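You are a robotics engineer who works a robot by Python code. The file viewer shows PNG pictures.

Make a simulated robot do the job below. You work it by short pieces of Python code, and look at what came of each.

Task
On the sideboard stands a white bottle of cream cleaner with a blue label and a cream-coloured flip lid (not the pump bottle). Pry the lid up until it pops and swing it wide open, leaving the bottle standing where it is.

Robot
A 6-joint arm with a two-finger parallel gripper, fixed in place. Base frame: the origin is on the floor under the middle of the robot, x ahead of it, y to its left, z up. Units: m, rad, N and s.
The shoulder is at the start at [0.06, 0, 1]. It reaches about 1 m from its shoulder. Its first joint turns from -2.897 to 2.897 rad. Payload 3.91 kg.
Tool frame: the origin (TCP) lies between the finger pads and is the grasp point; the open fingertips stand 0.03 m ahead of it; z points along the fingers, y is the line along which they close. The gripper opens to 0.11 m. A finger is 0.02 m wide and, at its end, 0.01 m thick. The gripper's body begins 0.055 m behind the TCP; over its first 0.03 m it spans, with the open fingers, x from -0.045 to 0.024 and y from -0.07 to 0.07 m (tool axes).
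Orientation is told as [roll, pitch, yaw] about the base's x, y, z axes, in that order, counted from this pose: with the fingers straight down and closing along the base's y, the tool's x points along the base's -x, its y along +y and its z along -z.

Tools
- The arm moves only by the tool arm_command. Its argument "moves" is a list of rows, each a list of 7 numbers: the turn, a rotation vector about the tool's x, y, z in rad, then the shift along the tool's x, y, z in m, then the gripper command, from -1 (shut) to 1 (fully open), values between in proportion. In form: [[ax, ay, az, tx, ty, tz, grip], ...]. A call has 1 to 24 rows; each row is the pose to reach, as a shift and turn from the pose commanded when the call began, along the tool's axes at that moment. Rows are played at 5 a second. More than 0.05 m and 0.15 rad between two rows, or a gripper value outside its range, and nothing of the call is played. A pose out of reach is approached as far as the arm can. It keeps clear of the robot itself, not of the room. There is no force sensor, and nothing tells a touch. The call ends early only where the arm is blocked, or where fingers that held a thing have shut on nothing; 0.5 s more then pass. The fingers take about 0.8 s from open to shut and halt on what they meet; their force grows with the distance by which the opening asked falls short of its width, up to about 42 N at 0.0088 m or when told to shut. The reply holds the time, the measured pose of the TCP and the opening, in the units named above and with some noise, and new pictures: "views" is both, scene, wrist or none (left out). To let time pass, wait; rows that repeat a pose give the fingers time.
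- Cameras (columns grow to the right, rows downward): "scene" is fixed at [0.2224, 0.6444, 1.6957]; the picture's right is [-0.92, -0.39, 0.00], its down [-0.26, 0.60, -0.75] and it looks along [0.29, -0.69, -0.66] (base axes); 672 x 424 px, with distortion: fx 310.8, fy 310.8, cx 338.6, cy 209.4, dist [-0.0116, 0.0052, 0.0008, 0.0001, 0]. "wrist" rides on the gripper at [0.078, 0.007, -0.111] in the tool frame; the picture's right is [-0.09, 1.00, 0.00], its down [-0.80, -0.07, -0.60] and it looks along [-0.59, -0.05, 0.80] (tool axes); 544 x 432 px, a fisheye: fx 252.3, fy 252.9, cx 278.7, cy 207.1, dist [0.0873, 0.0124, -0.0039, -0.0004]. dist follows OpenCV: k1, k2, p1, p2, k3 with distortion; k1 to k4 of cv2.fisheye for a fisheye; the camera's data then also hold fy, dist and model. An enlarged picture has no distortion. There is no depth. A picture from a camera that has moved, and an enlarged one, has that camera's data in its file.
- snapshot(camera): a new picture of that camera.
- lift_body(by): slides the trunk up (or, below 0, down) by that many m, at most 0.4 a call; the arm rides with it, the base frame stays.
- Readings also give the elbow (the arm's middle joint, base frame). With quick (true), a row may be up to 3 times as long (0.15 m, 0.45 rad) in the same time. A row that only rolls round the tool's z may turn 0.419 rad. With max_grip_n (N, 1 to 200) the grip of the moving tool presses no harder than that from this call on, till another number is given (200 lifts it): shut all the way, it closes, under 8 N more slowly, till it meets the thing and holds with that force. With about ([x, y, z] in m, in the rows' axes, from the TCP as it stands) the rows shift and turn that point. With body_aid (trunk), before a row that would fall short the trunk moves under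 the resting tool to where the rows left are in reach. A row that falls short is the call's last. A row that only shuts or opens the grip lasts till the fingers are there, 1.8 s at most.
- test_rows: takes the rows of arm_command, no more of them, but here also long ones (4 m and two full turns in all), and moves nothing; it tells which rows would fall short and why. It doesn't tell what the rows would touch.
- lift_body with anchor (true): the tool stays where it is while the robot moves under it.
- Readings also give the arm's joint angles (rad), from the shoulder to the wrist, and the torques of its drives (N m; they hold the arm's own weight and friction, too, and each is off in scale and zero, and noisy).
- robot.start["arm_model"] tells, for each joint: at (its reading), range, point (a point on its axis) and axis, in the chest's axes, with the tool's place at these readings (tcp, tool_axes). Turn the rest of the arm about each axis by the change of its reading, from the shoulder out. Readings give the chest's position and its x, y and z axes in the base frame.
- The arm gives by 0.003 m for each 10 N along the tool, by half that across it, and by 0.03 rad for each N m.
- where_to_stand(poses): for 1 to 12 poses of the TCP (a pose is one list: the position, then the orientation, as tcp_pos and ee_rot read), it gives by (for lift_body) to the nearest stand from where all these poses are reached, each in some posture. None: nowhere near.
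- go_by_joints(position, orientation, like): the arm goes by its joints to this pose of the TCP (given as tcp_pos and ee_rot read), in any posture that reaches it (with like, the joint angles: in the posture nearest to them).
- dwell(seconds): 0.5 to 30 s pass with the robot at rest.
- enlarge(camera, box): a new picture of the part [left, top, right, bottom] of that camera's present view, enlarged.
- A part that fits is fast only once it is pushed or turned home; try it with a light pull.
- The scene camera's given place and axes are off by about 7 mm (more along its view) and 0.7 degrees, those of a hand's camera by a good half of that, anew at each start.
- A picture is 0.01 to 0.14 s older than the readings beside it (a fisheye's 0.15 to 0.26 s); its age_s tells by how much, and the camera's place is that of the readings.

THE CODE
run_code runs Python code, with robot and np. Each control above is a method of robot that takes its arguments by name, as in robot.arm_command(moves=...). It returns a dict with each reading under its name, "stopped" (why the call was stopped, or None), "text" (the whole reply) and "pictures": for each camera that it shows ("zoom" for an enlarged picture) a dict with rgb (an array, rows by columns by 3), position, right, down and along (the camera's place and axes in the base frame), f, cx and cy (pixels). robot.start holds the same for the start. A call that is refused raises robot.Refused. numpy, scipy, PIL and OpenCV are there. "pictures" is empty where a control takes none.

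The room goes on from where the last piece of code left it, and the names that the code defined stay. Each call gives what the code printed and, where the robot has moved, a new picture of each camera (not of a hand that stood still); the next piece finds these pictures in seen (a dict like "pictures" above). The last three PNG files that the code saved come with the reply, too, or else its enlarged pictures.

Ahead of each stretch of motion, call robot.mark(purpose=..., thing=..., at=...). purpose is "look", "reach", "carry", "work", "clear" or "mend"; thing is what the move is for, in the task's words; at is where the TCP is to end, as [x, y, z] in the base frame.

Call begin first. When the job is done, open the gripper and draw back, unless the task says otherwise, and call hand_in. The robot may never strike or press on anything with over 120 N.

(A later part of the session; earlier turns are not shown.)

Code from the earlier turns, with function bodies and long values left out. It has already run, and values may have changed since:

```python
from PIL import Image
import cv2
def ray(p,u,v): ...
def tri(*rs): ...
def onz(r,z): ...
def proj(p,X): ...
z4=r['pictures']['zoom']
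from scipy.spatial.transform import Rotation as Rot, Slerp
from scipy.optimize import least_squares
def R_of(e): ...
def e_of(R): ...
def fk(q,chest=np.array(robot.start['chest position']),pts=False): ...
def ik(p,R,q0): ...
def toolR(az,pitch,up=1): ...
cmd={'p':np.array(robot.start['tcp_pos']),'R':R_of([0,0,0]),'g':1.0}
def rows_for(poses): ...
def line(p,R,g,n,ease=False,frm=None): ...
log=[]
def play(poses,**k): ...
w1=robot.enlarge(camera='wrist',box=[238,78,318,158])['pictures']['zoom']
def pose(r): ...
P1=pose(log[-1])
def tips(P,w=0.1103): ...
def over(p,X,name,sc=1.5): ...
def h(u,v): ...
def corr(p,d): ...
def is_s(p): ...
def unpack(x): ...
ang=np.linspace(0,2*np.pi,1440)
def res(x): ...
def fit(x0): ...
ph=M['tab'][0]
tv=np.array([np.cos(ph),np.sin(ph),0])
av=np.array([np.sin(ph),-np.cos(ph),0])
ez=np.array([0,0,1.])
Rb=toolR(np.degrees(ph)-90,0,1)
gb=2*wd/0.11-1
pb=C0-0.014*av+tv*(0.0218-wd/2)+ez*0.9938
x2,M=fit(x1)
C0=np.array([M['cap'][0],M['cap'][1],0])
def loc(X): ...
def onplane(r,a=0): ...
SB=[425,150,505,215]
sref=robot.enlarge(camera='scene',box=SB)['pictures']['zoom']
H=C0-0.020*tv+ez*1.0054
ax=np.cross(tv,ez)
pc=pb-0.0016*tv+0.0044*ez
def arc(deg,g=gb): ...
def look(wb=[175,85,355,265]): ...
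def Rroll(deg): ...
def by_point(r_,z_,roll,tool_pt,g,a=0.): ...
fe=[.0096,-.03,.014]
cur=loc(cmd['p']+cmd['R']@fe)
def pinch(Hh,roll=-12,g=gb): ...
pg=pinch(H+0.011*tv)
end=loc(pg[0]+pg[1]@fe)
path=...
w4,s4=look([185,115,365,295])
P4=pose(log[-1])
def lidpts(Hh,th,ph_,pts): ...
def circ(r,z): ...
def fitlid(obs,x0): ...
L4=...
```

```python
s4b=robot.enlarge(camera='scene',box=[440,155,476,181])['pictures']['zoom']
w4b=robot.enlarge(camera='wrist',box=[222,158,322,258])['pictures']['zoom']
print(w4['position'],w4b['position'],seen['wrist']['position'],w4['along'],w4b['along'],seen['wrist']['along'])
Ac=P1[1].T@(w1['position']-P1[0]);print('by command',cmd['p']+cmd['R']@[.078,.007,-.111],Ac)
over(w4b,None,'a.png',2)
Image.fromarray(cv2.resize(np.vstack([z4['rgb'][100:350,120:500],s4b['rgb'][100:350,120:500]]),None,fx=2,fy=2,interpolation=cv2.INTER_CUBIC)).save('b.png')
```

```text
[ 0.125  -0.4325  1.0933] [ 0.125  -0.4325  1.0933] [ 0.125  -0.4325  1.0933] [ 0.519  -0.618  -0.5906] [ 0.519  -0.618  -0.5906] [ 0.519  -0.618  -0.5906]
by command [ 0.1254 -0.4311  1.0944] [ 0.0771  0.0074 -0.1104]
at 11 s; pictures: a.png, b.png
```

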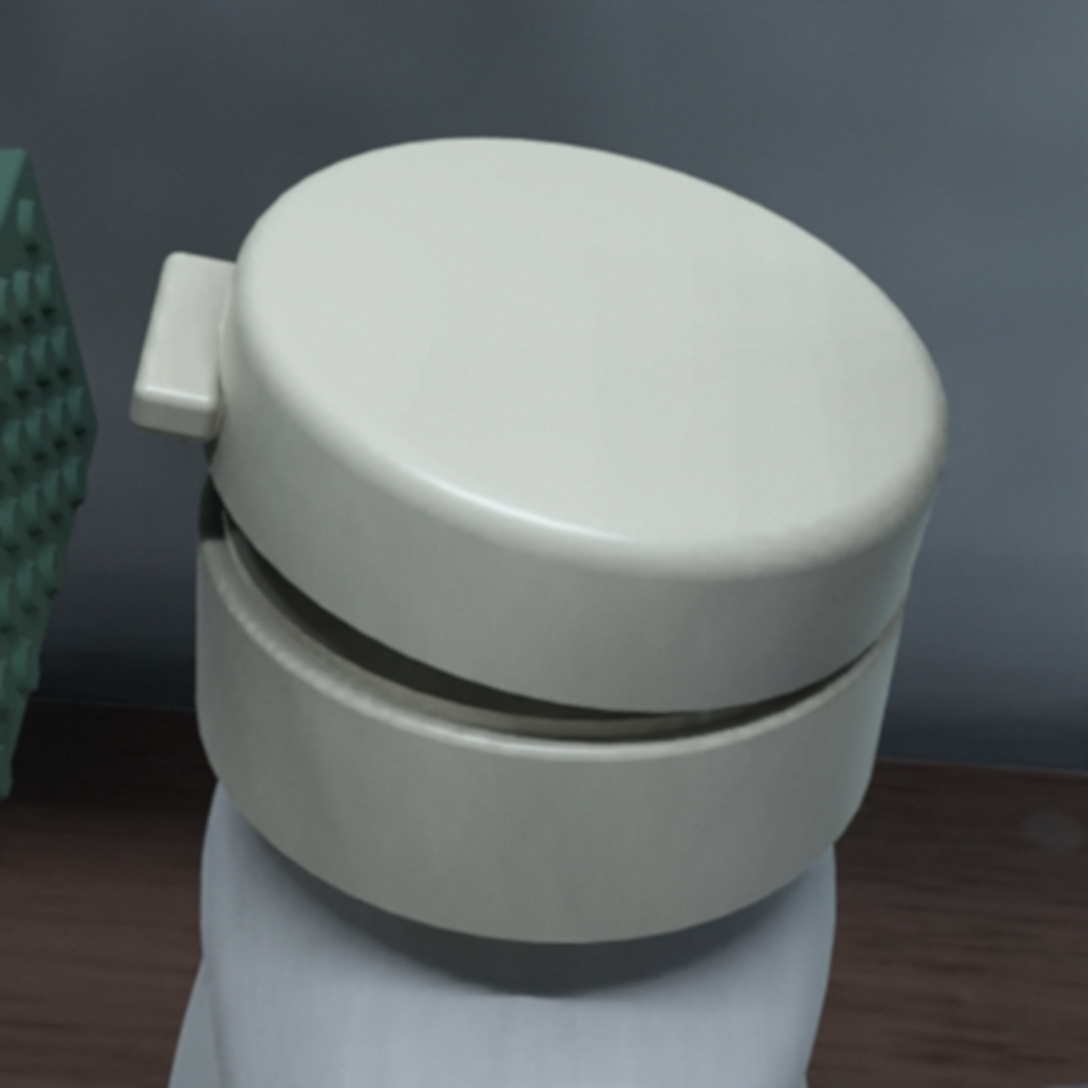

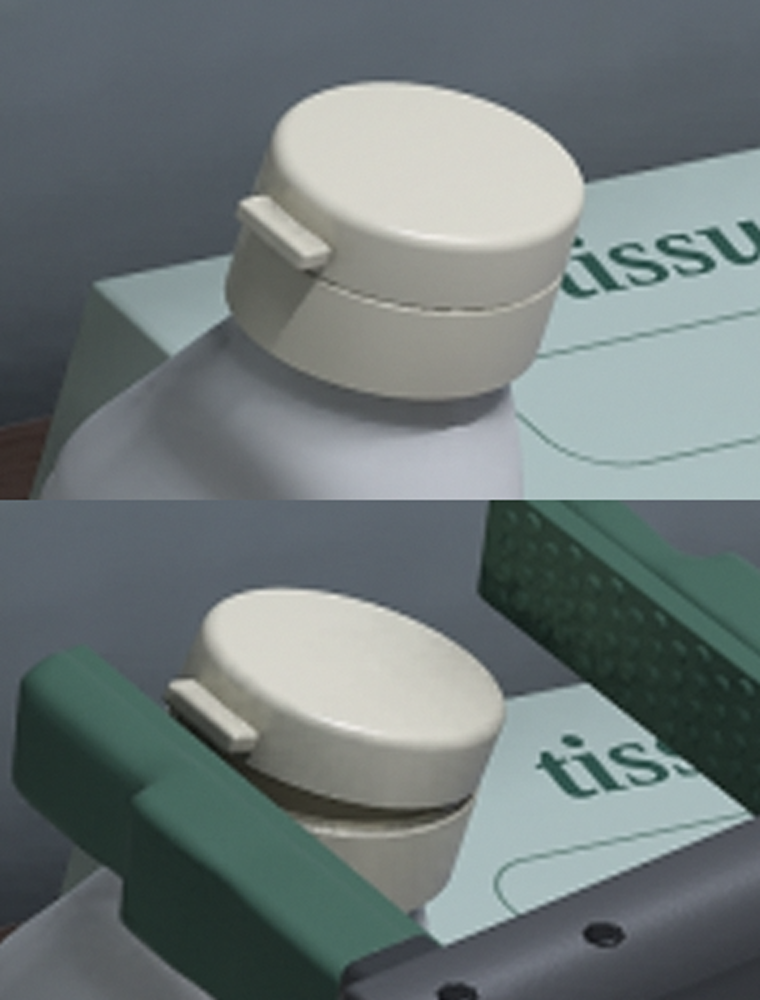

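```python
def fitlid2(obs,x0,zs=.003):
    def f(x):
        Hh=x[:3];r=[(x[2]-1.0054)/zs,(x[4]-ph)/.1];HL=Hh+x[5]*tv+x[6]*ez
        for V in obs:
            p=corr(V['p'],M['ds'] if is_s(V['p']) else M['dw']);s=.0005 if is_s(V['p']) else .0002
            for k,O,th,c,off in (('bot',Hh,0,circ(.0195,-.0134),.0005),('top',HL,x[3],circ(.017,.0079),.003),('rim',HL,x[3],circ(.0195,.0006),.0005)):
                T=lidpts(O,th,x[4],c)
                for uv in V.get(k,[]):
                    o,d=ray(p,*h(*uv));D=np.cross(T-o,d);i=np.linalg.norm(D,axis=1).argmin();Dc=np.cross(T.mean(0)-o,d)
                    r.append((np.linalg.norm(D[i])*np.sign(D[i]@Dc)-off)/s)
            c=lidpts(Hh,0,x[4],[.02,0,0])
            for uv in V.get('side',[]):
                o,d=ray(p,*h(*uv));n=np.array([-d[1],d[0]]);n/=np.linalg.norm(n);r.append((abs(n@(o[:2]-c[:2]))-.02)/s)
            for (e,k),uv in V.get('tab',{}).items():
                r.extend((proj(p,lidpts(HL,x[3],x[4],[.0435,e*.0069,.0052 if k else .0026]))[0]-h(*uv))/1.5)
        return np.array(r)
    s=least_squares(f,x0,x_scale=[.001]*3+[.02]*2+[.001]*2)
    print('collar back',loc(s.x[:3]),'lid deg',np.degrees(s.x[3]),'az',np.degrees(s.x[4]),'lid offset',s.x[5:],'rms',np.sqrt(np.mean(s.fun**2)));return s.x
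ow=dict(p=w4b,bot=[(220,782),(330,879),(440,926),(560,943),(680,928),(780,887),(835,842)],side=[(197,560),(196,690),(893,660),(868,780)],
   top=[(270,207),(370,152),(480,137),(620,154),(760,205),(870,280),(935,370)],rim=[(260,551),(360,631),(480,684),(620,711),(760,701),(850,662)],tab={(1,1):(170,252),(-1,1):(134,383),(-1,0):(130,424)})
def sc_(u,v): return (u+240,v-500+200)
os_=dict(p=s4b,top=[sc_(*a) for a in [(218,603),(280,588),(370,604),(450,644),(497,690)]],rim=[sc_(*a) for a in [(290,787),(380,807),(450,803)]],side=[sc_(455,860)],bot=[sc_(425,906)],tab={(1,1):sc_(168,683),(-1,1):sc_(232,737),(-1,0):sc_(229,754)})
La=fitlid2([ow],np.r_[L4,0,0]);Lb=fitlid2([os_],La,.0002);Lc=fitlid2([ow,os_],La)
for L in (La,Lc):
  for nm,X in dict(hinge=[0,0,0],tab=[.0435,0,.0026],rear=[0,0,.011],rear_f=[0,0,.008]).items():
    print(nm,P4[1].T@(lidpts(L[:3],L[3],L[4],X)-P4[0]))
print(proj(corr(s4b,M['ds']),P4[0]+P4[1]@[-.0098,.031,.0287]),h(*sc_(478,592)))
print(proj(corr(w4b,M['dw']),P4[0]+P4[1]@[.0096,-.031,.0287]),h(27,150))
```

```text
collar back [-0.0057 -0.002   1.0077] lid deg 7.378375124895406 az 44.80059809667363 lid offset [0.0003 0.0001] rms 0.4349627420386113
collar back [-0.005  -0.0012  1.0054] lid deg 8.060629969752156 az 45.40728216761727 lid offset [0.0007 0.0009] rms 0.3157104217093284
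collar back [-0.0057 -0.0013  1.0066] lid deg 7.027272287494022 az 44.23310458291882 lid offset [0.0004 0.0005] rms 1.041380671477544
hinge [-0.0128  0.0161  0.0153]
tab [ 0.0039 -0.0242  0.0153]
rear [-0.0024  0.0197  0.0153]
rear_f [-0.0052  0.0187  0.0153]
hinge [-0.0138  0.0159  0.016 ]
tab [ 0.0026 -0.0244  0.0165]
rear [-0.0033  0.0194  0.016 ]
rear_f [-0.0062  0.0185  0.016 ]
[[365.2891 151.3761]] (358.75, 145.75)
[[23.3921 76.2258]] (13.25, 74.75)
at 11 s; pictures: none, as the robot has not moved
```

```python
H2=cmd['p']+cmd['R']@[-0.0133,0.0163,0.0155];print(loc(H2))
pg=pinch(H2,-6)
sref=s4
robot.mark(purpose='reach',thing='flip lid',at=[float(x) for x in pg[0]])
r=play([pg,(pg[0],pg[1],-1)],max_grip_n=30)
def look(wb=[175,85,355,265]):
    w=robot.enlarge(camera='wrist',box=wb)['pictures']['zoom']
    s=robot.enlarge(camera='scene',box=SB)['pictures']['zoom']
    over(w,None,'a.png',2);over(s,None,'b.png',2)
    for nm,(x0,y0,x1,y1) in dict(sun=(168,310,218,360),name=(187,230,237,270)).items():
        m=cv2.matchTemplate(s['rgb'],sref['rgb'][y0:y1,x0:x1],cv2.TM_CCOEFF_NORMED);_,mx,_,l=cv2.minMaxLoc(m)
        print(nm,'shift px',l[0]-x0,l[1]-y0,round(mx,2))
    return w,s
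if 0.039<r['grip_width']<0.047 and not r['stopped']:
    path=[pinch(H2-dz*ez,a,-1) for dz,a in [(0.001,-6),(0.0015,-4),(0.0015,-1),(0.0015,2),(0.0015,5)]]
    robot.mark(purpose='work',thing='flip lid: pry it up',at=[float(x) for x in path[-1][0]])
    r=play(path)
w5,s5=look([185,115,365,295])
```

```text
[-0.0049 -0.0005  1.0071]
time: 12.3
tcp_pos: [0.1977, -0.5146, 1.0204]
ee_rot: [1.547, 1.472, -2.381]
grip_width: 0.0431
joint angles: [1.682, 0.665, 0.0, 1.812, 2.133, 1.173, 0.449]
joint torques: [0.48, -15.42, -0.12, -4.36, 0.55, 0.64, 0.08]
elbow: [0.0359, -0.2245, 1.3696]
joints allow a turn about the tool's z of: [2.443, -3.316]
trunk travel left (down, up): [-0.415, 0.125]
chest position: [0.0001, -0.0016, 0.9984]
chest axes: [[1.0, 0.0, 0.0006], [0.0, 1.0, 0.0016], [-0.0006, -0.0016, 1.0]]
stopped None err [-0.0008 -0.0004 -0.0003] [ 0.0059 -0.0026  0.0033]
time: 13.8
tcp_pos: [0.196, -0.5156, 1.0238]
ee_rot: [-1.626, 1.489, 0.728]
grip_width: 0.0431
joint angles: [1.686, 0.661, 0.0, 1.805, 2.131, 1.175, 0.641]
joint torques: [-0.36, -13.48, 0.09, -2.81, -0.15, -0.18, 0.27]
elbow: [0.0359, -0.222, 1.3723]
joints allow a turn about the tool's z of: [2.269, -3.665]
trunk travel left (down, up): [-0.415, 0.125]
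chest position: [-0.0001, -0.0013, 0.9984]
chest axes: [[1.0, 0.0, 0.0008], [0.0, 1.0, 0.0013], [-0.0008, -0.0013, 1.0]]
stopped None err [-0.0004  0.0007  0.0007] [-0.0071  0.0008  0.0021]
sun shift px -1 0 0.98
name shift px -1 0 0.98
at 14 s; pictures: scene, wrist, a.png, b.png
```

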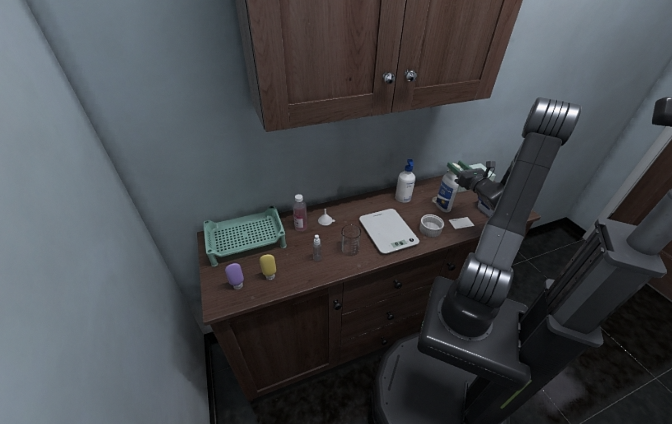

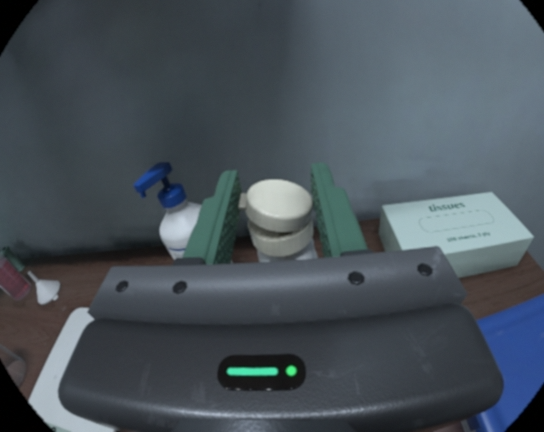

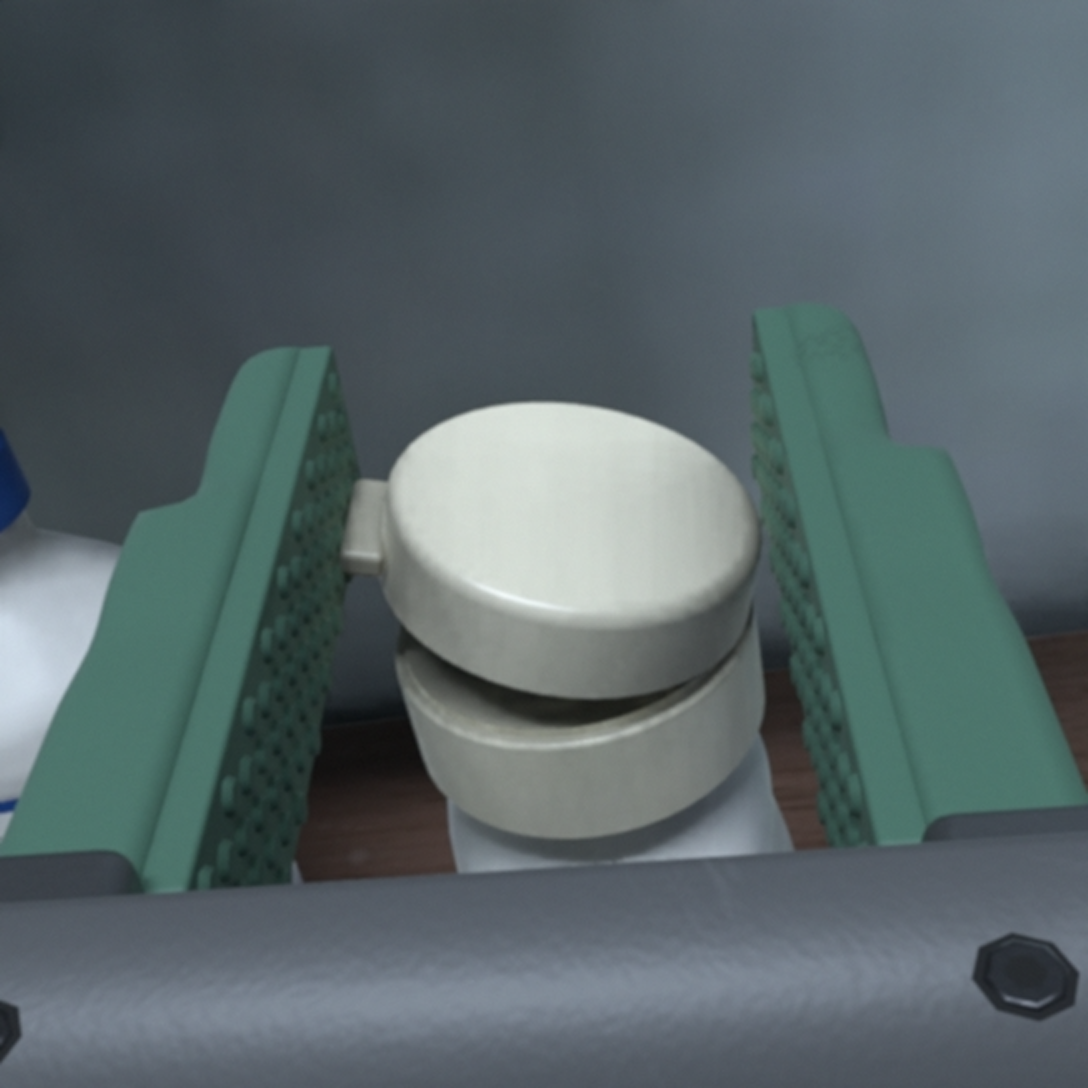

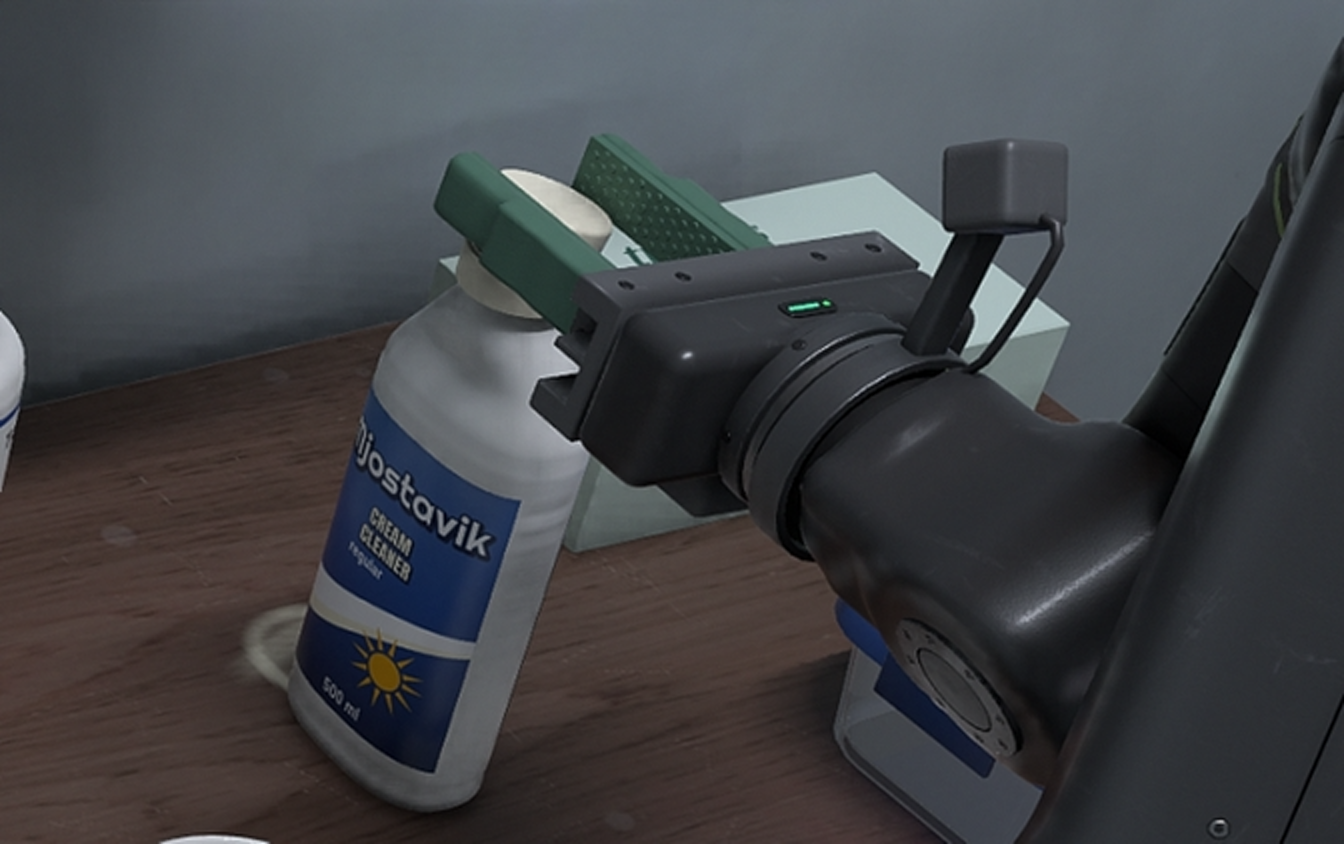

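```python
P5=pose(log[-1])
o5=dict(p=w5,bot=[(450,797),(510,829),(580,838),(660,823),(720,785),(757,735)],side=[(402,690),(425,765),(761,660)],
   top=[(405,452),(470,412),(550,402),(640,417),(715,456),(755,505)],rim=[(415,634),(470,674),(540,694),(610,698),(680,684),(725,655)],tab={(1,1):(357,480),(-1,1):(342,552),(-1,0):(344,572)})
L5=fitlid2([o5],np.r_[La[:3],.3,ph,0,0])
for nm,X in dict(hinge=[0,0,0],tab=[.0435,0,.0026],rear=[0,0,.011],rear_f=[0,0,.008]).items():
    print(nm,P5[1].T@(lidpts(L5[:3]+L5[5]*tv+L5[6]*ez,L5[3],L5[4],X)-P5[0]))
path=[pinch(H2-.0015*ez,a,-1) for a in np.linspace(10,110,15)]
print(robot.test_rows(moves=[[float(x) for x in r] for r in rows_for(path)])['text'])
for p,R,g in path[-6:]: print(loc(p+R@[-.0098,.0215+.011,.016])-loc(H2),loc(p+R@[-.0098,.0215+.017,0])-loc(H2),'cam',p+R@[.1,.007,-.111])
```

```text
collar back [-0.0049 -0.0039  1.0063] lid deg 17.290424555589258 az 44.7924340366773 lid offset [ 0.0005 -0.0001] rms 0.6575402301877292
hinge [-0.0161  0.0197  0.0132]
tab [-0.004  -0.0222  0.0133]
rear [-0.0053  0.0221  0.0132]
rear_f [-0.0083  0.0214  0.0132]
every row is in reach
[-0.0092  0.     -0.0119] [-0.0108 -0.016  -0.0177] cam [ 0.0284 -0.5265  1.0495]
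[-0.0078  0.     -0.013 ] [-0.0087 -0.016  -0.0189] cam [ 0.0252 -0.5297  1.0357]
[-0.0063 -0.     -0.0138] [-0.0065 -0.016  -0.0198] cam [ 0.0231 -0.5317  1.0215]
[-0.0047  0.     -0.0145] [-0.0041 -0.016  -0.0205] cam [ 0.0224 -0.5325  1.007 ]
[-0.0031  0.     -0.015 ] [-0.0017 -0.016  -0.0209] cam [ 0.0229 -0.532   0.9925]
[-0.0014  0.     -0.0153] [ 0.0007 -0.016  -0.0209] cam [ 0.0247 -0.5302  0.9782]
at 14 s; pictures: scene, wrist
```

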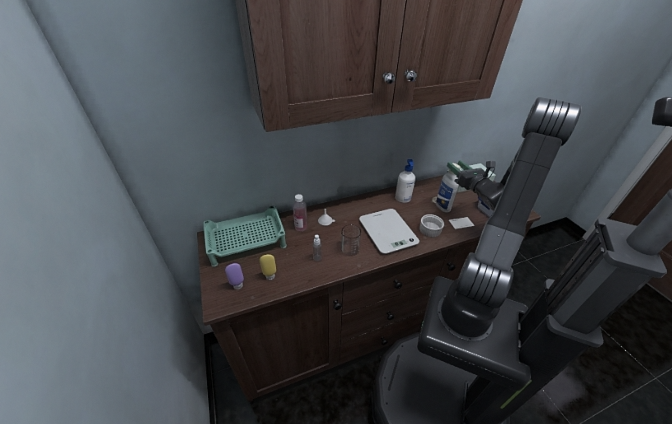

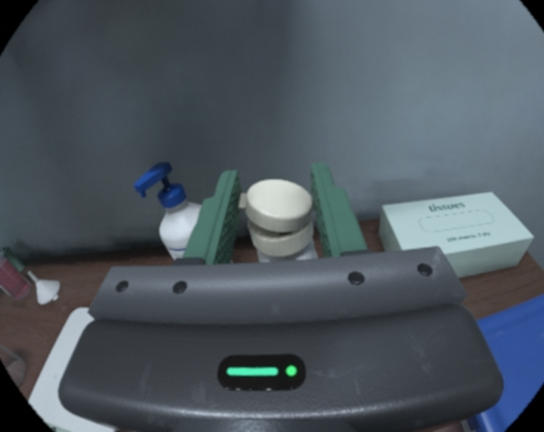

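```python
path=[pinch(H2-.0013*ez,a,-1) for a in [9,15,22,29,36,43,50,57,64,71,78,84,88,90]]
robot.mark(purpose='work',thing='flip lid: swing it wide open',at=[float(x) for x in path[-1][0]])
r=play(path)
w6,s6=look([195,115,395,315])
```

```text
time: 16.9
tcp_pos: [0.1705, -0.5404, 1.027]
ee_rot: [-1.567, 0.0, 0.778]
grip_width: 0.0431
joint angles: [1.73, 0.675, 0.0, 1.728, 2.066, 1.159, 2.204]
joint torques: [0.21, -13.59, -0.13, -2.76, -0.05, 0.05, -0.04]
elbow: [0.0217, -0.226, 1.3657]
joints allow a turn about the tool's z of: [0.698, -5.061]
trunk travel left (down, up): [-0.415, 0.125]
chest position: [-0.0001, -0.0014, 0.9984]
chest axes: [[1.0, 0.0001, 0.0008], [-0.0001, 1.0, 0.0014], [-0.0008, -0.0014, 1.0]]
stopped None err [-0.0015  0.      0.0012] [ 0.0027  0.0027 -0.003 ]
sun shift px 0 0 0.98
name shift px 0 0 0.92
at 17 s; pictures: scene, wrist, a.png, b.png
```

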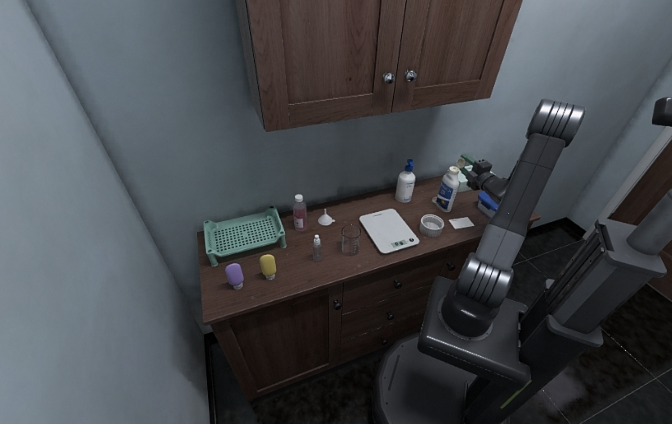

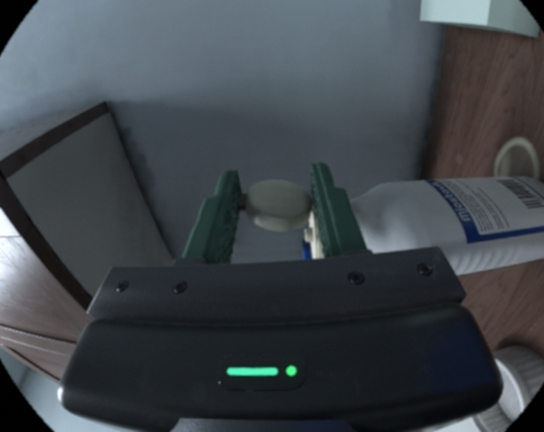

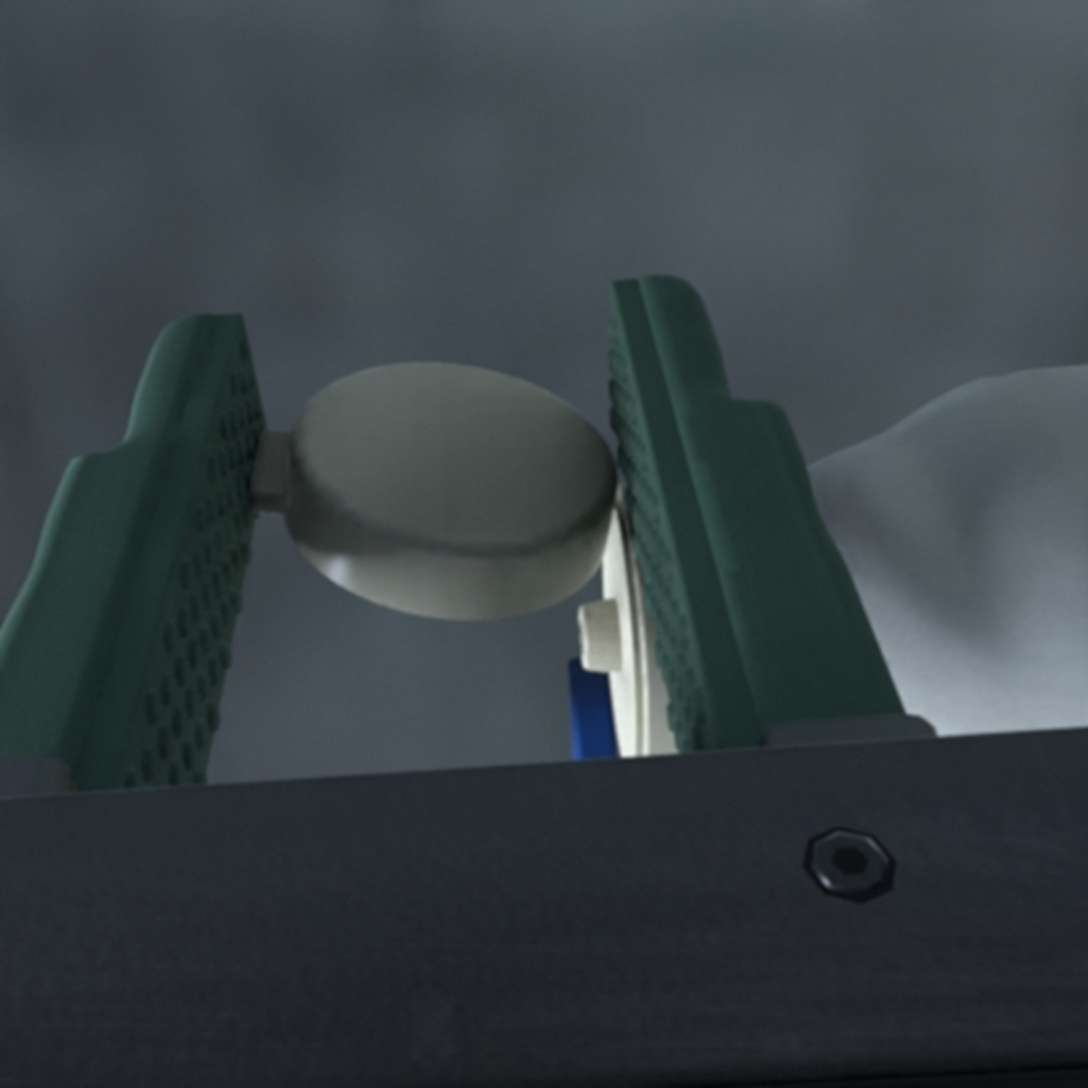

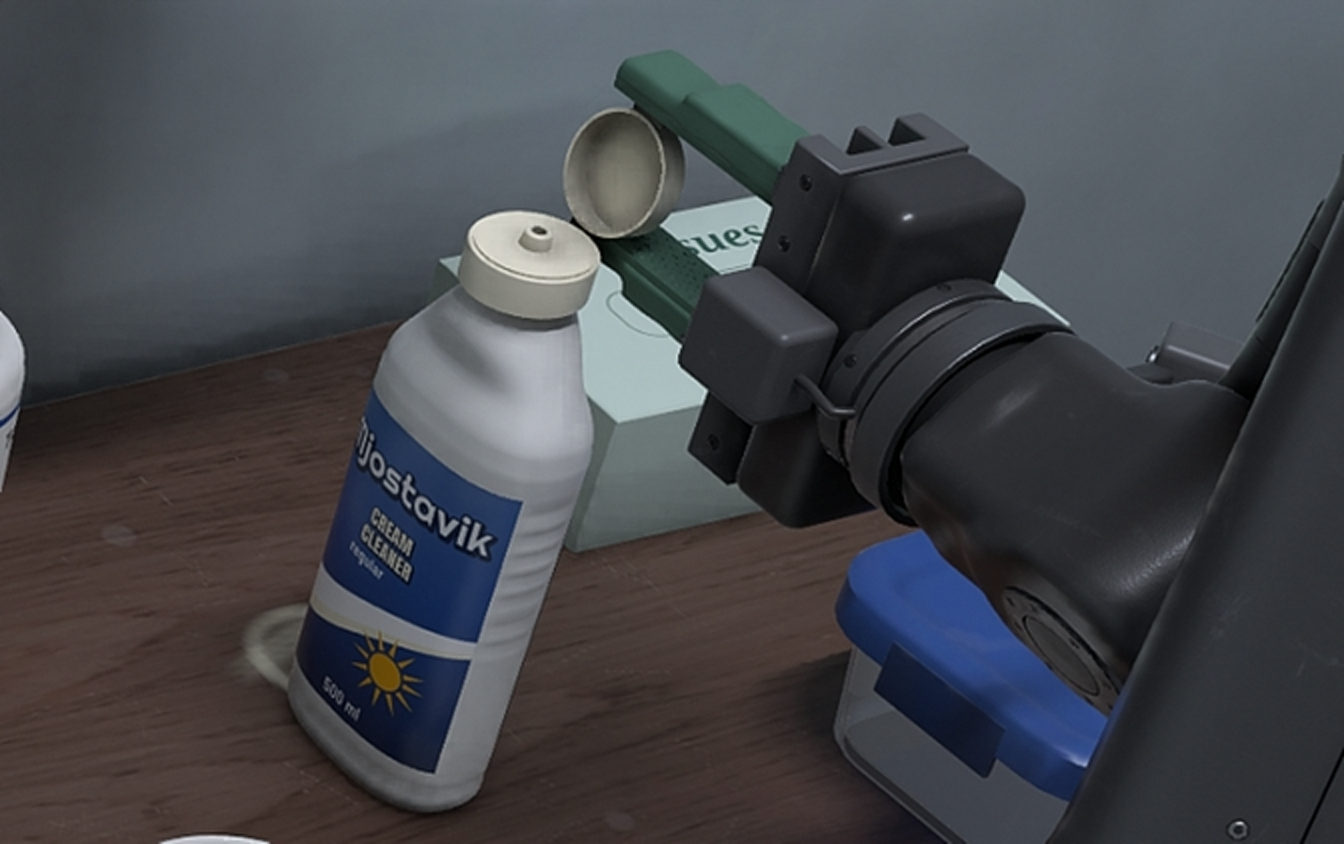

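```python
pr=pinch(H2-.0003*ez,90,gb)
robot.mark(purpose='work',thing='flip lid: swing it wide open',at=[float(x) for x in pr[0]])
r=play([(cmd['p'],cmd['R'],gb)])
w7,s7=look([195,115,395,315])
```

```text
time: 17.6
tcp_pos: [0.172, -0.5392, 1.0254]
ee_rot: [-1.568, -0.004, 0.778]
grip_width: 0.0601
joint angles: [1.73, 0.677, 0.0, 1.731, 2.068, 1.161, 2.203]
joint torques: [0.97, -16.65, 0.01, -4.69, 0.98, 0.94, 0.0]
elbow: [0.0245, -0.2268, 1.3668]
joints allow a turn about the tool's z of: [0.698, -5.061]
trunk travel left (down, up): [-0.415, 0.125]
chest position: [0.0, -0.0017, 0.9982]
chest axes: [[1.0, 0.0, 0.0007], [0.0, 1.0, 0.0017], [-0.0007, -0.0017, 1.0]]
stopped None err [-0.      0.0012 -0.0004] [ 0.0048 -0.0009 -0.0029]
sun shift px 0 0 0.99
name shift px 0 0 0.94
at 18 s; pictures: scene, wrist, a.png, b.png
```

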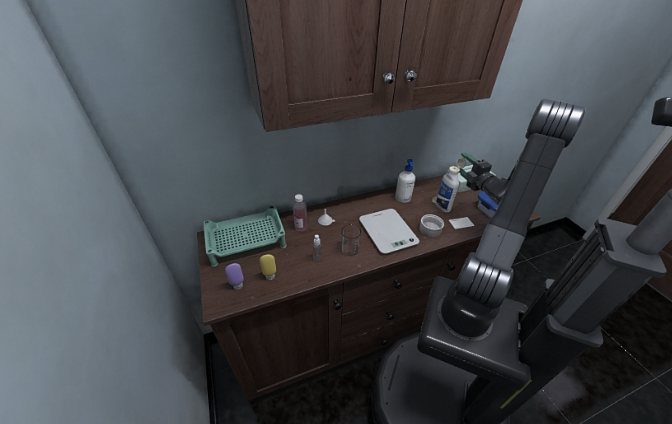

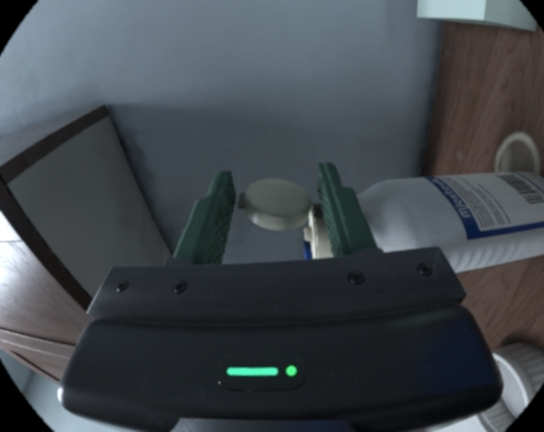

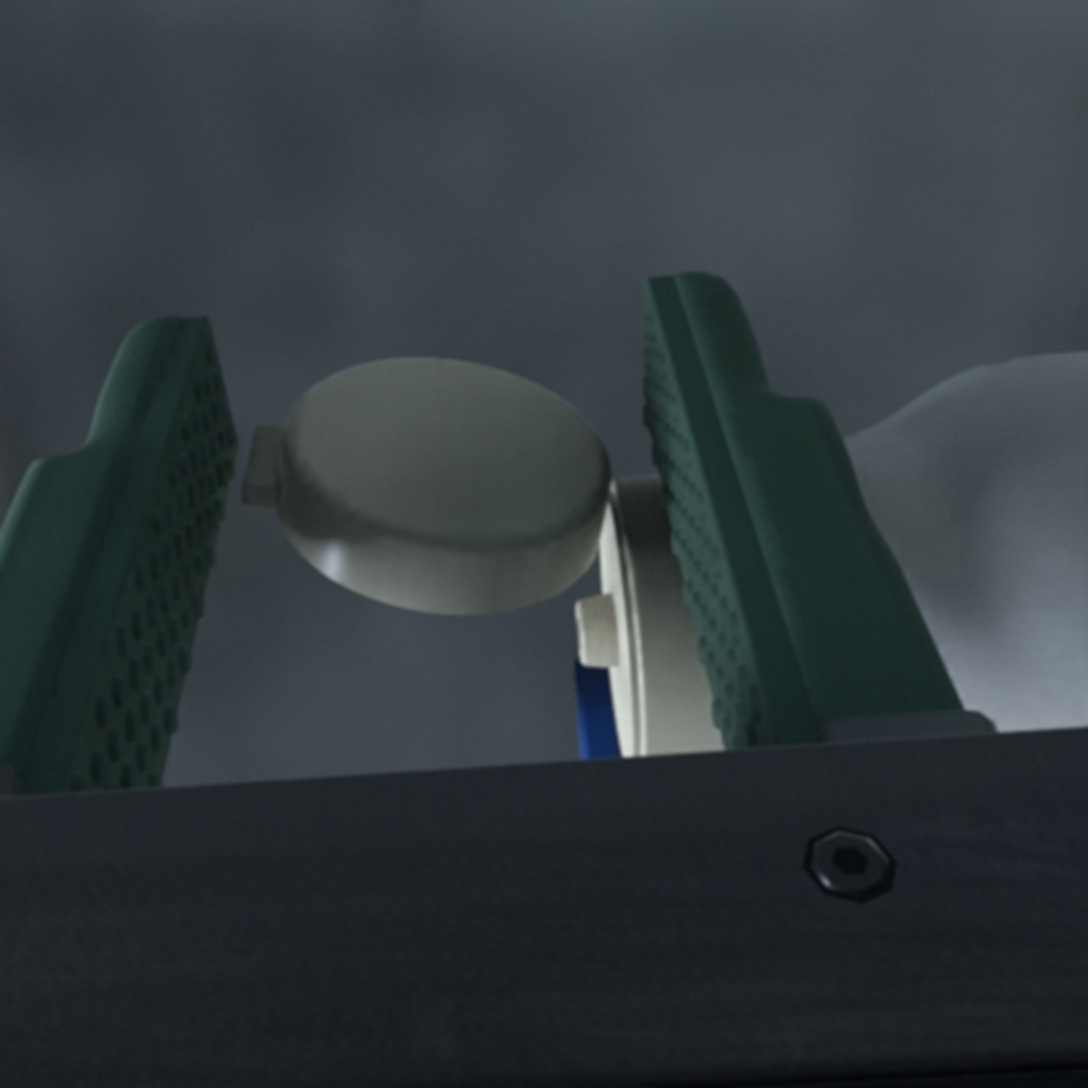

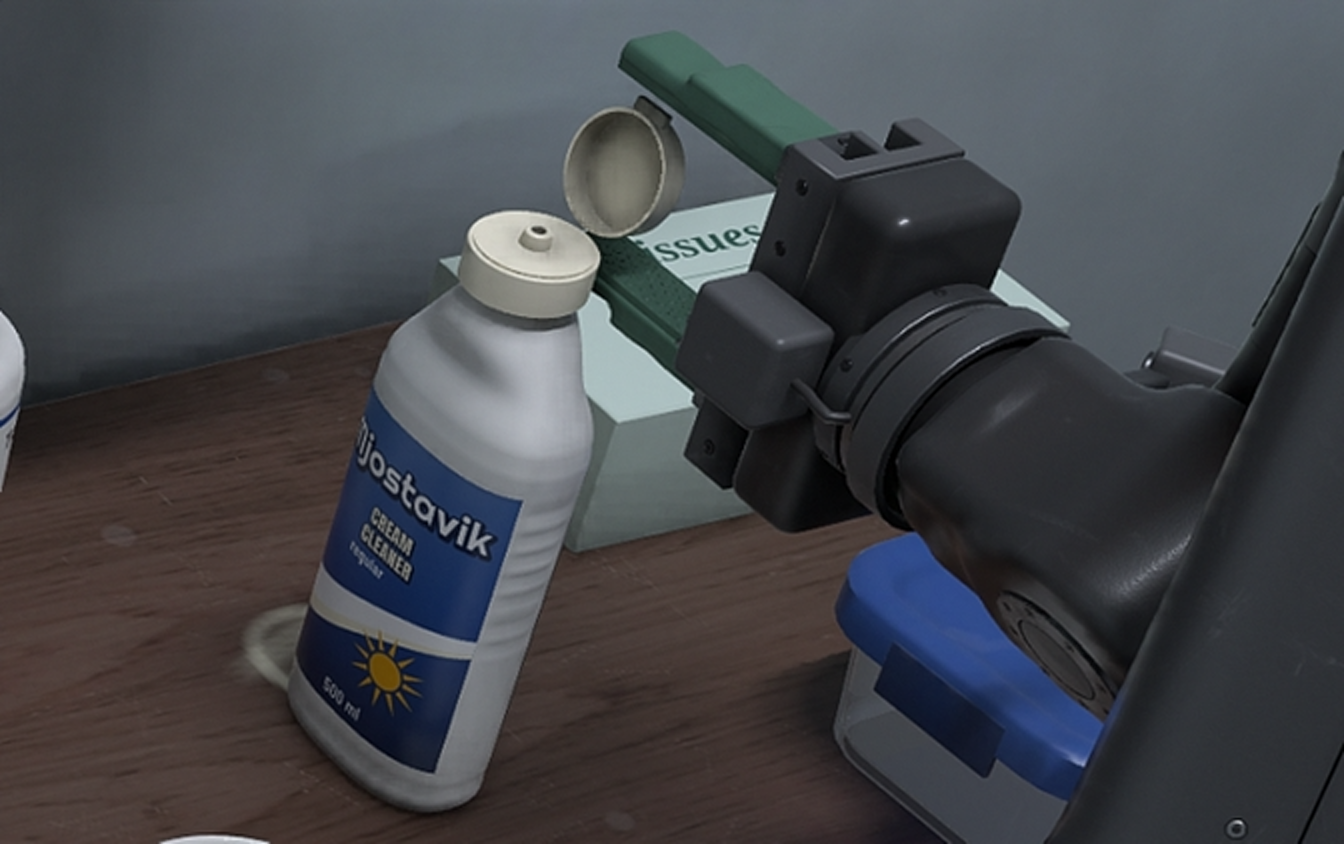

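```python
P7=pose(log[-1]);tq0=np.array(log[-1]['joint torques'])
def fitopen(obs,x0):
    def f(x):
        r=[(x[4]-ph)/.1]
        for V in obs:
            p=corr(V['p'],M['ds'] if is_s(V['p']) else M['dw']);s=.0005 if is_s(V['p']) else .0002
            for k,c,off in (('top',circ(.017,.0079),.003),('rim',circ(.0195,.0006),.0005)):
                T=lidpts(x[:3],x[3],x[4],c)
                for uv in V.get(k,[]):
                    o,d=ray(p,*h(*uv));D=np.cross(T-o,d);i=np.linalg.norm(D,axis=1).argmin();Dc=np.cross(T.mean(0)-o,d)
                    r.append((np.linalg.norm(D[i])*np.sign(D[i]@Dc)-off)/s)
            for (e,k),uv in V.get('tab',{}).items():
                r.extend((proj(p,lidpts(x[:3],x[3],x[4],[.0435,e*.0069,.0052 if k else .0026]))[0]-h(*uv))/1.0)
        return np.array(r)
    s=least_squares(f,x0,x_scale=[.001]*3+[.02]*2)
    print('hinge',loc(s.x[:3]),'lid deg',np.degrees(s.x[3]),'az',np.degrees(s.x[4]),'rms',np.sqrt(np.mean(s.fun**2)));return s.x
o7=dict(p=w7,top=[(300,402),(350,368),(420,357),(500,369),(570,406),(605,452)],rim=[(305,555),(380,601),(460,614),(540,601),(585,568)],tab={(1,1):(257,425),(-1,1):(242,488),(-1,0):(243,503)})
o7s=dict(p=s7,rim=[(564,175),(575,135),(600,112),(575,217),(605,237),(662,170)],tab={(1,0):(639,96),(-1,0):(667,120)})
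L7w=fitopen([o7],np.r_[H2,1.78,ph]);L7=fitopen([o7,o7s],L7w)
for L in (L7w,L7):
  for nm,X in dict(hinge=[0,0,0],tab=[.0435,0,.0026]).items():
    print(nm,P7[1].T@(lidpts(L[:3],L[3],L[4],X)-P7[0]))
def force(r):
    q=np.array(r['joint angles']);p0=fk(q);p0=p0[0]+.015*p0[1][:,2];J=[]
    for i in (0,1,3,4,5):
        d=q.copy();d[i]+=1e-5;a=fk(d);J.append((a[0]+.015*a[1][:,2]-p0)/1e-5)
    w=np.array([.3,.15,.3,1,1])
    F=np.linalg.lstsq(np.array(J)*w[:,None],(np.array(r['joint torques'])-tq0)[[0,1,3,4,5]]*w,rcond=None)[0]
    return np.array([F@tv,F@av,F[2]])
for r in log[1:]: print(r['time'],np.round(force(r),1))
```

```text
hinge [-0.0039 -0.0019  1.0061] lid deg 103.11549047183773 az 44.355947351184135 rms 0.5903751244854364
hinge [-0.0032 -0.0007  1.0064] lid deg 103.11752337084019 az 43.60017250353039 rms 1.5538271361864902
hinge [-0.0159  0.0193  0.0155]
tab [-0.0036 -0.0225  0.0153]
hinge [-0.0166  0.019   0.0167]
tab [-0.0043 -0.0228  0.0164]
6.5 [ 0.3 -0.7 -0.3]
8.4 [ 0.1 -0.3 -0.1]
11.0 [ 0.3 -0.1 -0.6]
12.3 [ 0.8  0.8 -2.2]
13.8 [ 1.8  1.9 -7. ]
16.9 [ 1.3  0.5 -6. ]
17.6 [0. 0. 0.]
at 18 s; pictures: none, as the robot has not moved
```

```python
H3=cmd['p']+cmd['R']@[-0.0162,0.0192,0.016]
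def push(deg,up=-0.0004,roll=86):
    t=np.radians(deg);R=Rroll(roll)
    X=H3+(.0435*np.cos(t)-.0026*np.sin(t))*tv+(max(.0435*np.sin(t)+.0026*np.cos(t),.04*np.sin(t))+up)*ez
    return (X-R@[0,-.03,.016],R,gb)
def shift():
    s=robot.enlarge(camera='scene',box=SB)['pictures']['zoom'];o=[]
    for x0,y0,x1,y1 in ((168,310,218,360),(228,112,275,165)):
        m=cv2.matchTemplate(s['rgb'],s7['rgb'][y0:y1,x0:x1],cv2.TM_CCOEFF_NORMED);l=cv2.minMaxLoc(m)[3];o+=[l[0]-x0,l[1]-y0]
    return np.array(o)
path=[push(103,.004,88),push(103,.001),push(103.5),push(107),push(111),push(116),push(120)]
robot.mark(purpose='work',thing='flip lid: swing it wide open',at=[float(x) for x in path[-1][0]])
r=play(path);print('force',force(r),'shift',shift())
w8,s8=look([175,115,375,315])
```

```text
time: 20.2
tcp_pos: [0.1629, -0.547, 1.0125]
ee_rot: [-1.573, 0.067, 0.778]
grip_width: 0.0601
joint angles: [1.745, 0.723, 0.0, 1.707, 2.066, 1.185, 2.115]
joint torques: [1.07, -17.3, -0.12, -4.43, 0.86, 0.98, -0.01]
elbow: [0.0168, -0.2448, 1.3551]
joints allow a turn about the tool's z of: [0.873, -5.061]
trunk travel left (down, up): [-0.415, 0.125]
chest position: [0.0, -0.0017, 0.9984]
chest axes: [[1.0, 0.0, 0.0007], [0.0, 1.0, 0.0017], [-0.0007, -0.0017, 1.0]]
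stopped None err [-0.0021  0.0004 -0.0001] [ 0.0004 -0.0035 -0.0028]
force [ 0.3822 -1.0045  0.1073] shift [0 0 0 0]
sun shift px 0 0 0.99
name shift px 0 0 0.94
at 20 s; pictures: scene, wrist, a.png, b.png
```

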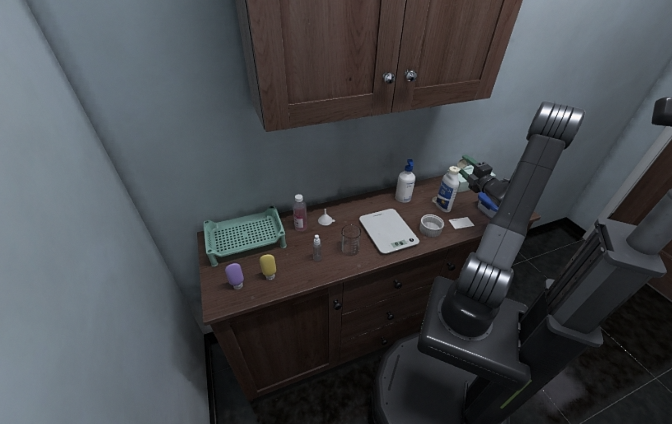

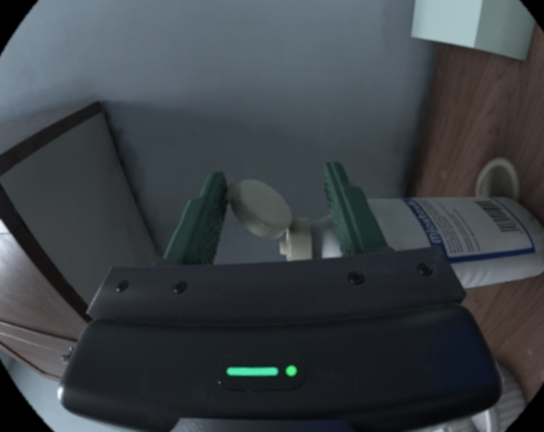

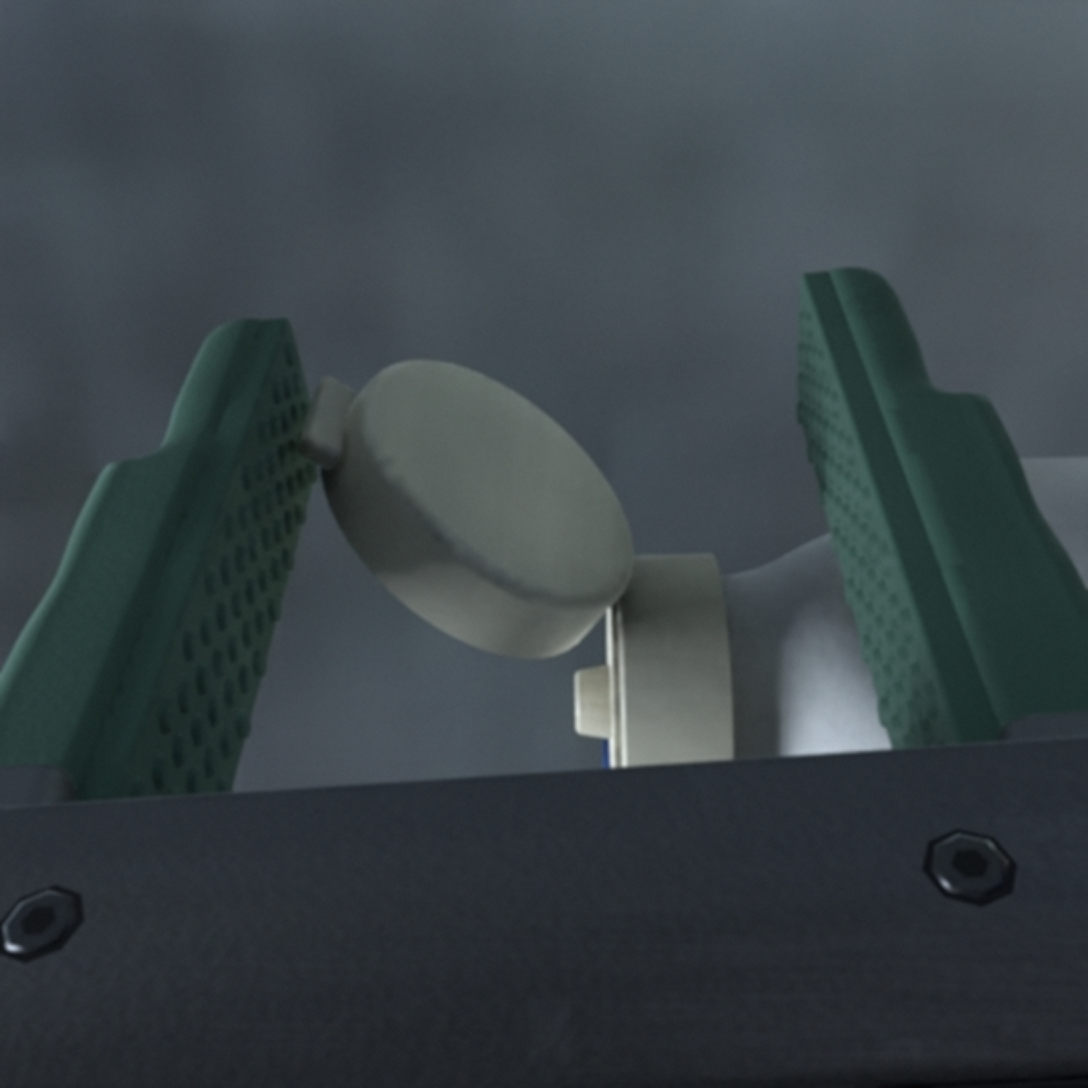

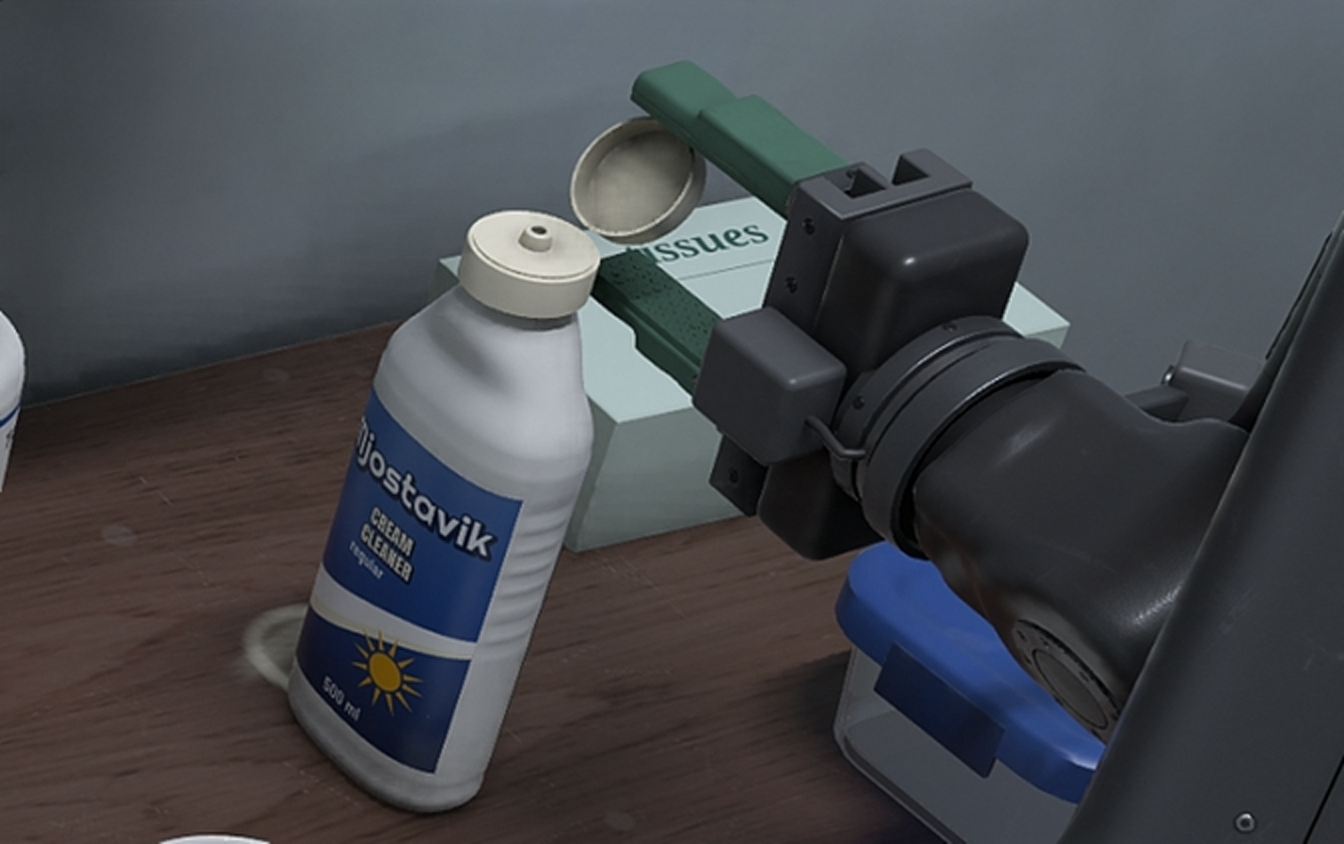

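```python
robot.mark(purpose='work',thing='flip lid: swing it wide open',at=[float(x) for x in push(149)[0]])
prev=120
for a in (128,135,142,149):
    r=play([push((prev+a)/2),push(a)]);prev=a
    F=force(r);sh=shift();print('>>>',a,'force',F,'shift',sh)
    if r['stopped'] or F[2]<-2.2 or np.abs(sh).max()>=2: break
w9,s9=look([175,115,375,315])
```

```text
time: 21.0
tcp_pos: [0.1603, -0.5511, 1.0087]
ee_rot: [-1.573, 0.067, 0.778]
grip_width: 0.0601
joint angles: [1.752, 0.733, 0.0, 1.698, 2.061, 1.19, 2.117]
joint torques: [0.82, -17.6, -0.21, -4.96, 0.83, 0.89, 0.01]
elbow: [0.0146, -0.2478, 1.354]
joints allow a turn about the tool's z of: [0.873, -5.061]
trunk travel left (down, up): [-0.415, 0.125]
chest position: [-0.0001, -0.0018, 0.9984]
chest axes: [[1.0, 0.0, 0.0008], [0.0, 1.0, 0.0018], [-0.0008, -0.0018, 1.0]]
stopped None err [-0.0013 -0.0003 -0.0002] [ 0.0004 -0.0035 -0.0028]
>>> 128 force [ 0.2318  0.1624 -0.1919] shift [0 0 0 0]
time: 21.7
tcp_pos: [0.159, -0.5521, 1.0063]
ee_rot: [-1.573, 0.065, 0.778]
grip_width: 0.0601
joint angles: [1.756, 0.745, 0.0, 1.688, 2.058, 1.194, 2.115]
joint torques: [1.06, -18.17, -0.12, -4.96, 0.81, 0.97, 0.07]
elbow: [0.0121, -0.2501, 1.3474]
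joints allow a turn about the tool's z of: [0.873, -5.061]
trunk travel left (down, up): [-0.415, 0.125]
chest position: [-0.0001, -0.0018, 0.9984]
chest axes: [[1.0, 0.0, 0.0008], [0.0, 1.0, 0.0018], [-0.0008, -0.0018, 1.0]]
stopped None err [0.0001 0.0014 0.0011] [ 0.0018 -0.005  -0.0028]
>>> 135 force [ 0.3057 -0.7206  0.2775] shift [0 0 0 0]
time: 22.4
tcp_pos: [0.1548, -0.5565, 1.0008]
ee_rot: [-1.574, 0.066, 0.779]
grip_width: 0.0601
joint angles: [1.763, 0.761, 0.0, 1.679, 2.054, 1.201, 2.11]
joint torques: [1.04, -18.36, -0.1, -5.04, 0.79, 0.93, 0.08]
elbow: [0.0108, -0.2568, 1.3437]
joints allow a turn about the tool's z of: [0.873, -5.061]
trunk travel left (down, up): [-0.415, 0.125]
chest position: [-0.0001, -0.0019, 0.9984]
chest axes: [[1.0, 0.0, 0.0008], [0.0, 1.0, 0.0019], [-0.0008, -0.0019, 1.0]]
stopped None err [-0.0018 -0.0007 -0.0002] [ 0.0004 -0.005  -0.0017]
>>> 142 force [ 0.2506 -0.568   0.1564] shift [0 0 0 0]
time: 23.2
tcp_pos: [0.1538, -0.5577, 0.9983]
ee_rot: [-1.574, 0.066, 0.779]
grip_width: 0.0604
joint angles: [1.765, 0.771, 0.0, 1.672, 2.056, 1.204, 2.107]
joint torques: [0.84, -17.05, -0.19, -4.28, 0.49, 0.42, 0.07]
elbow: [0.009, -0.259, 1.3424]
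joints allow a turn about the tool's z of: [0.873, -5.061]
trunk travel left (down, up): [-0.415, 0.125]
chest position: [-0.0001, -0.0016, 0.9984]
chest axes: [[1.0, 0.0, 0.0008], [0.0, 1.0, 0.0016], [-0.0008, -0.0016, 1.0]]
stopped None err [-0.0008  0.      0.0014] [ 0.0004 -0.005  -0.0017]
>>> 149 force [ 0.1884  0.0376 -2.5655] shift [0 0 1 0]
sun shift px 0 0 1.0
name shift px 0 0 0.97
at 23 s; pictures: scene, wrist, a.png, b.png
```

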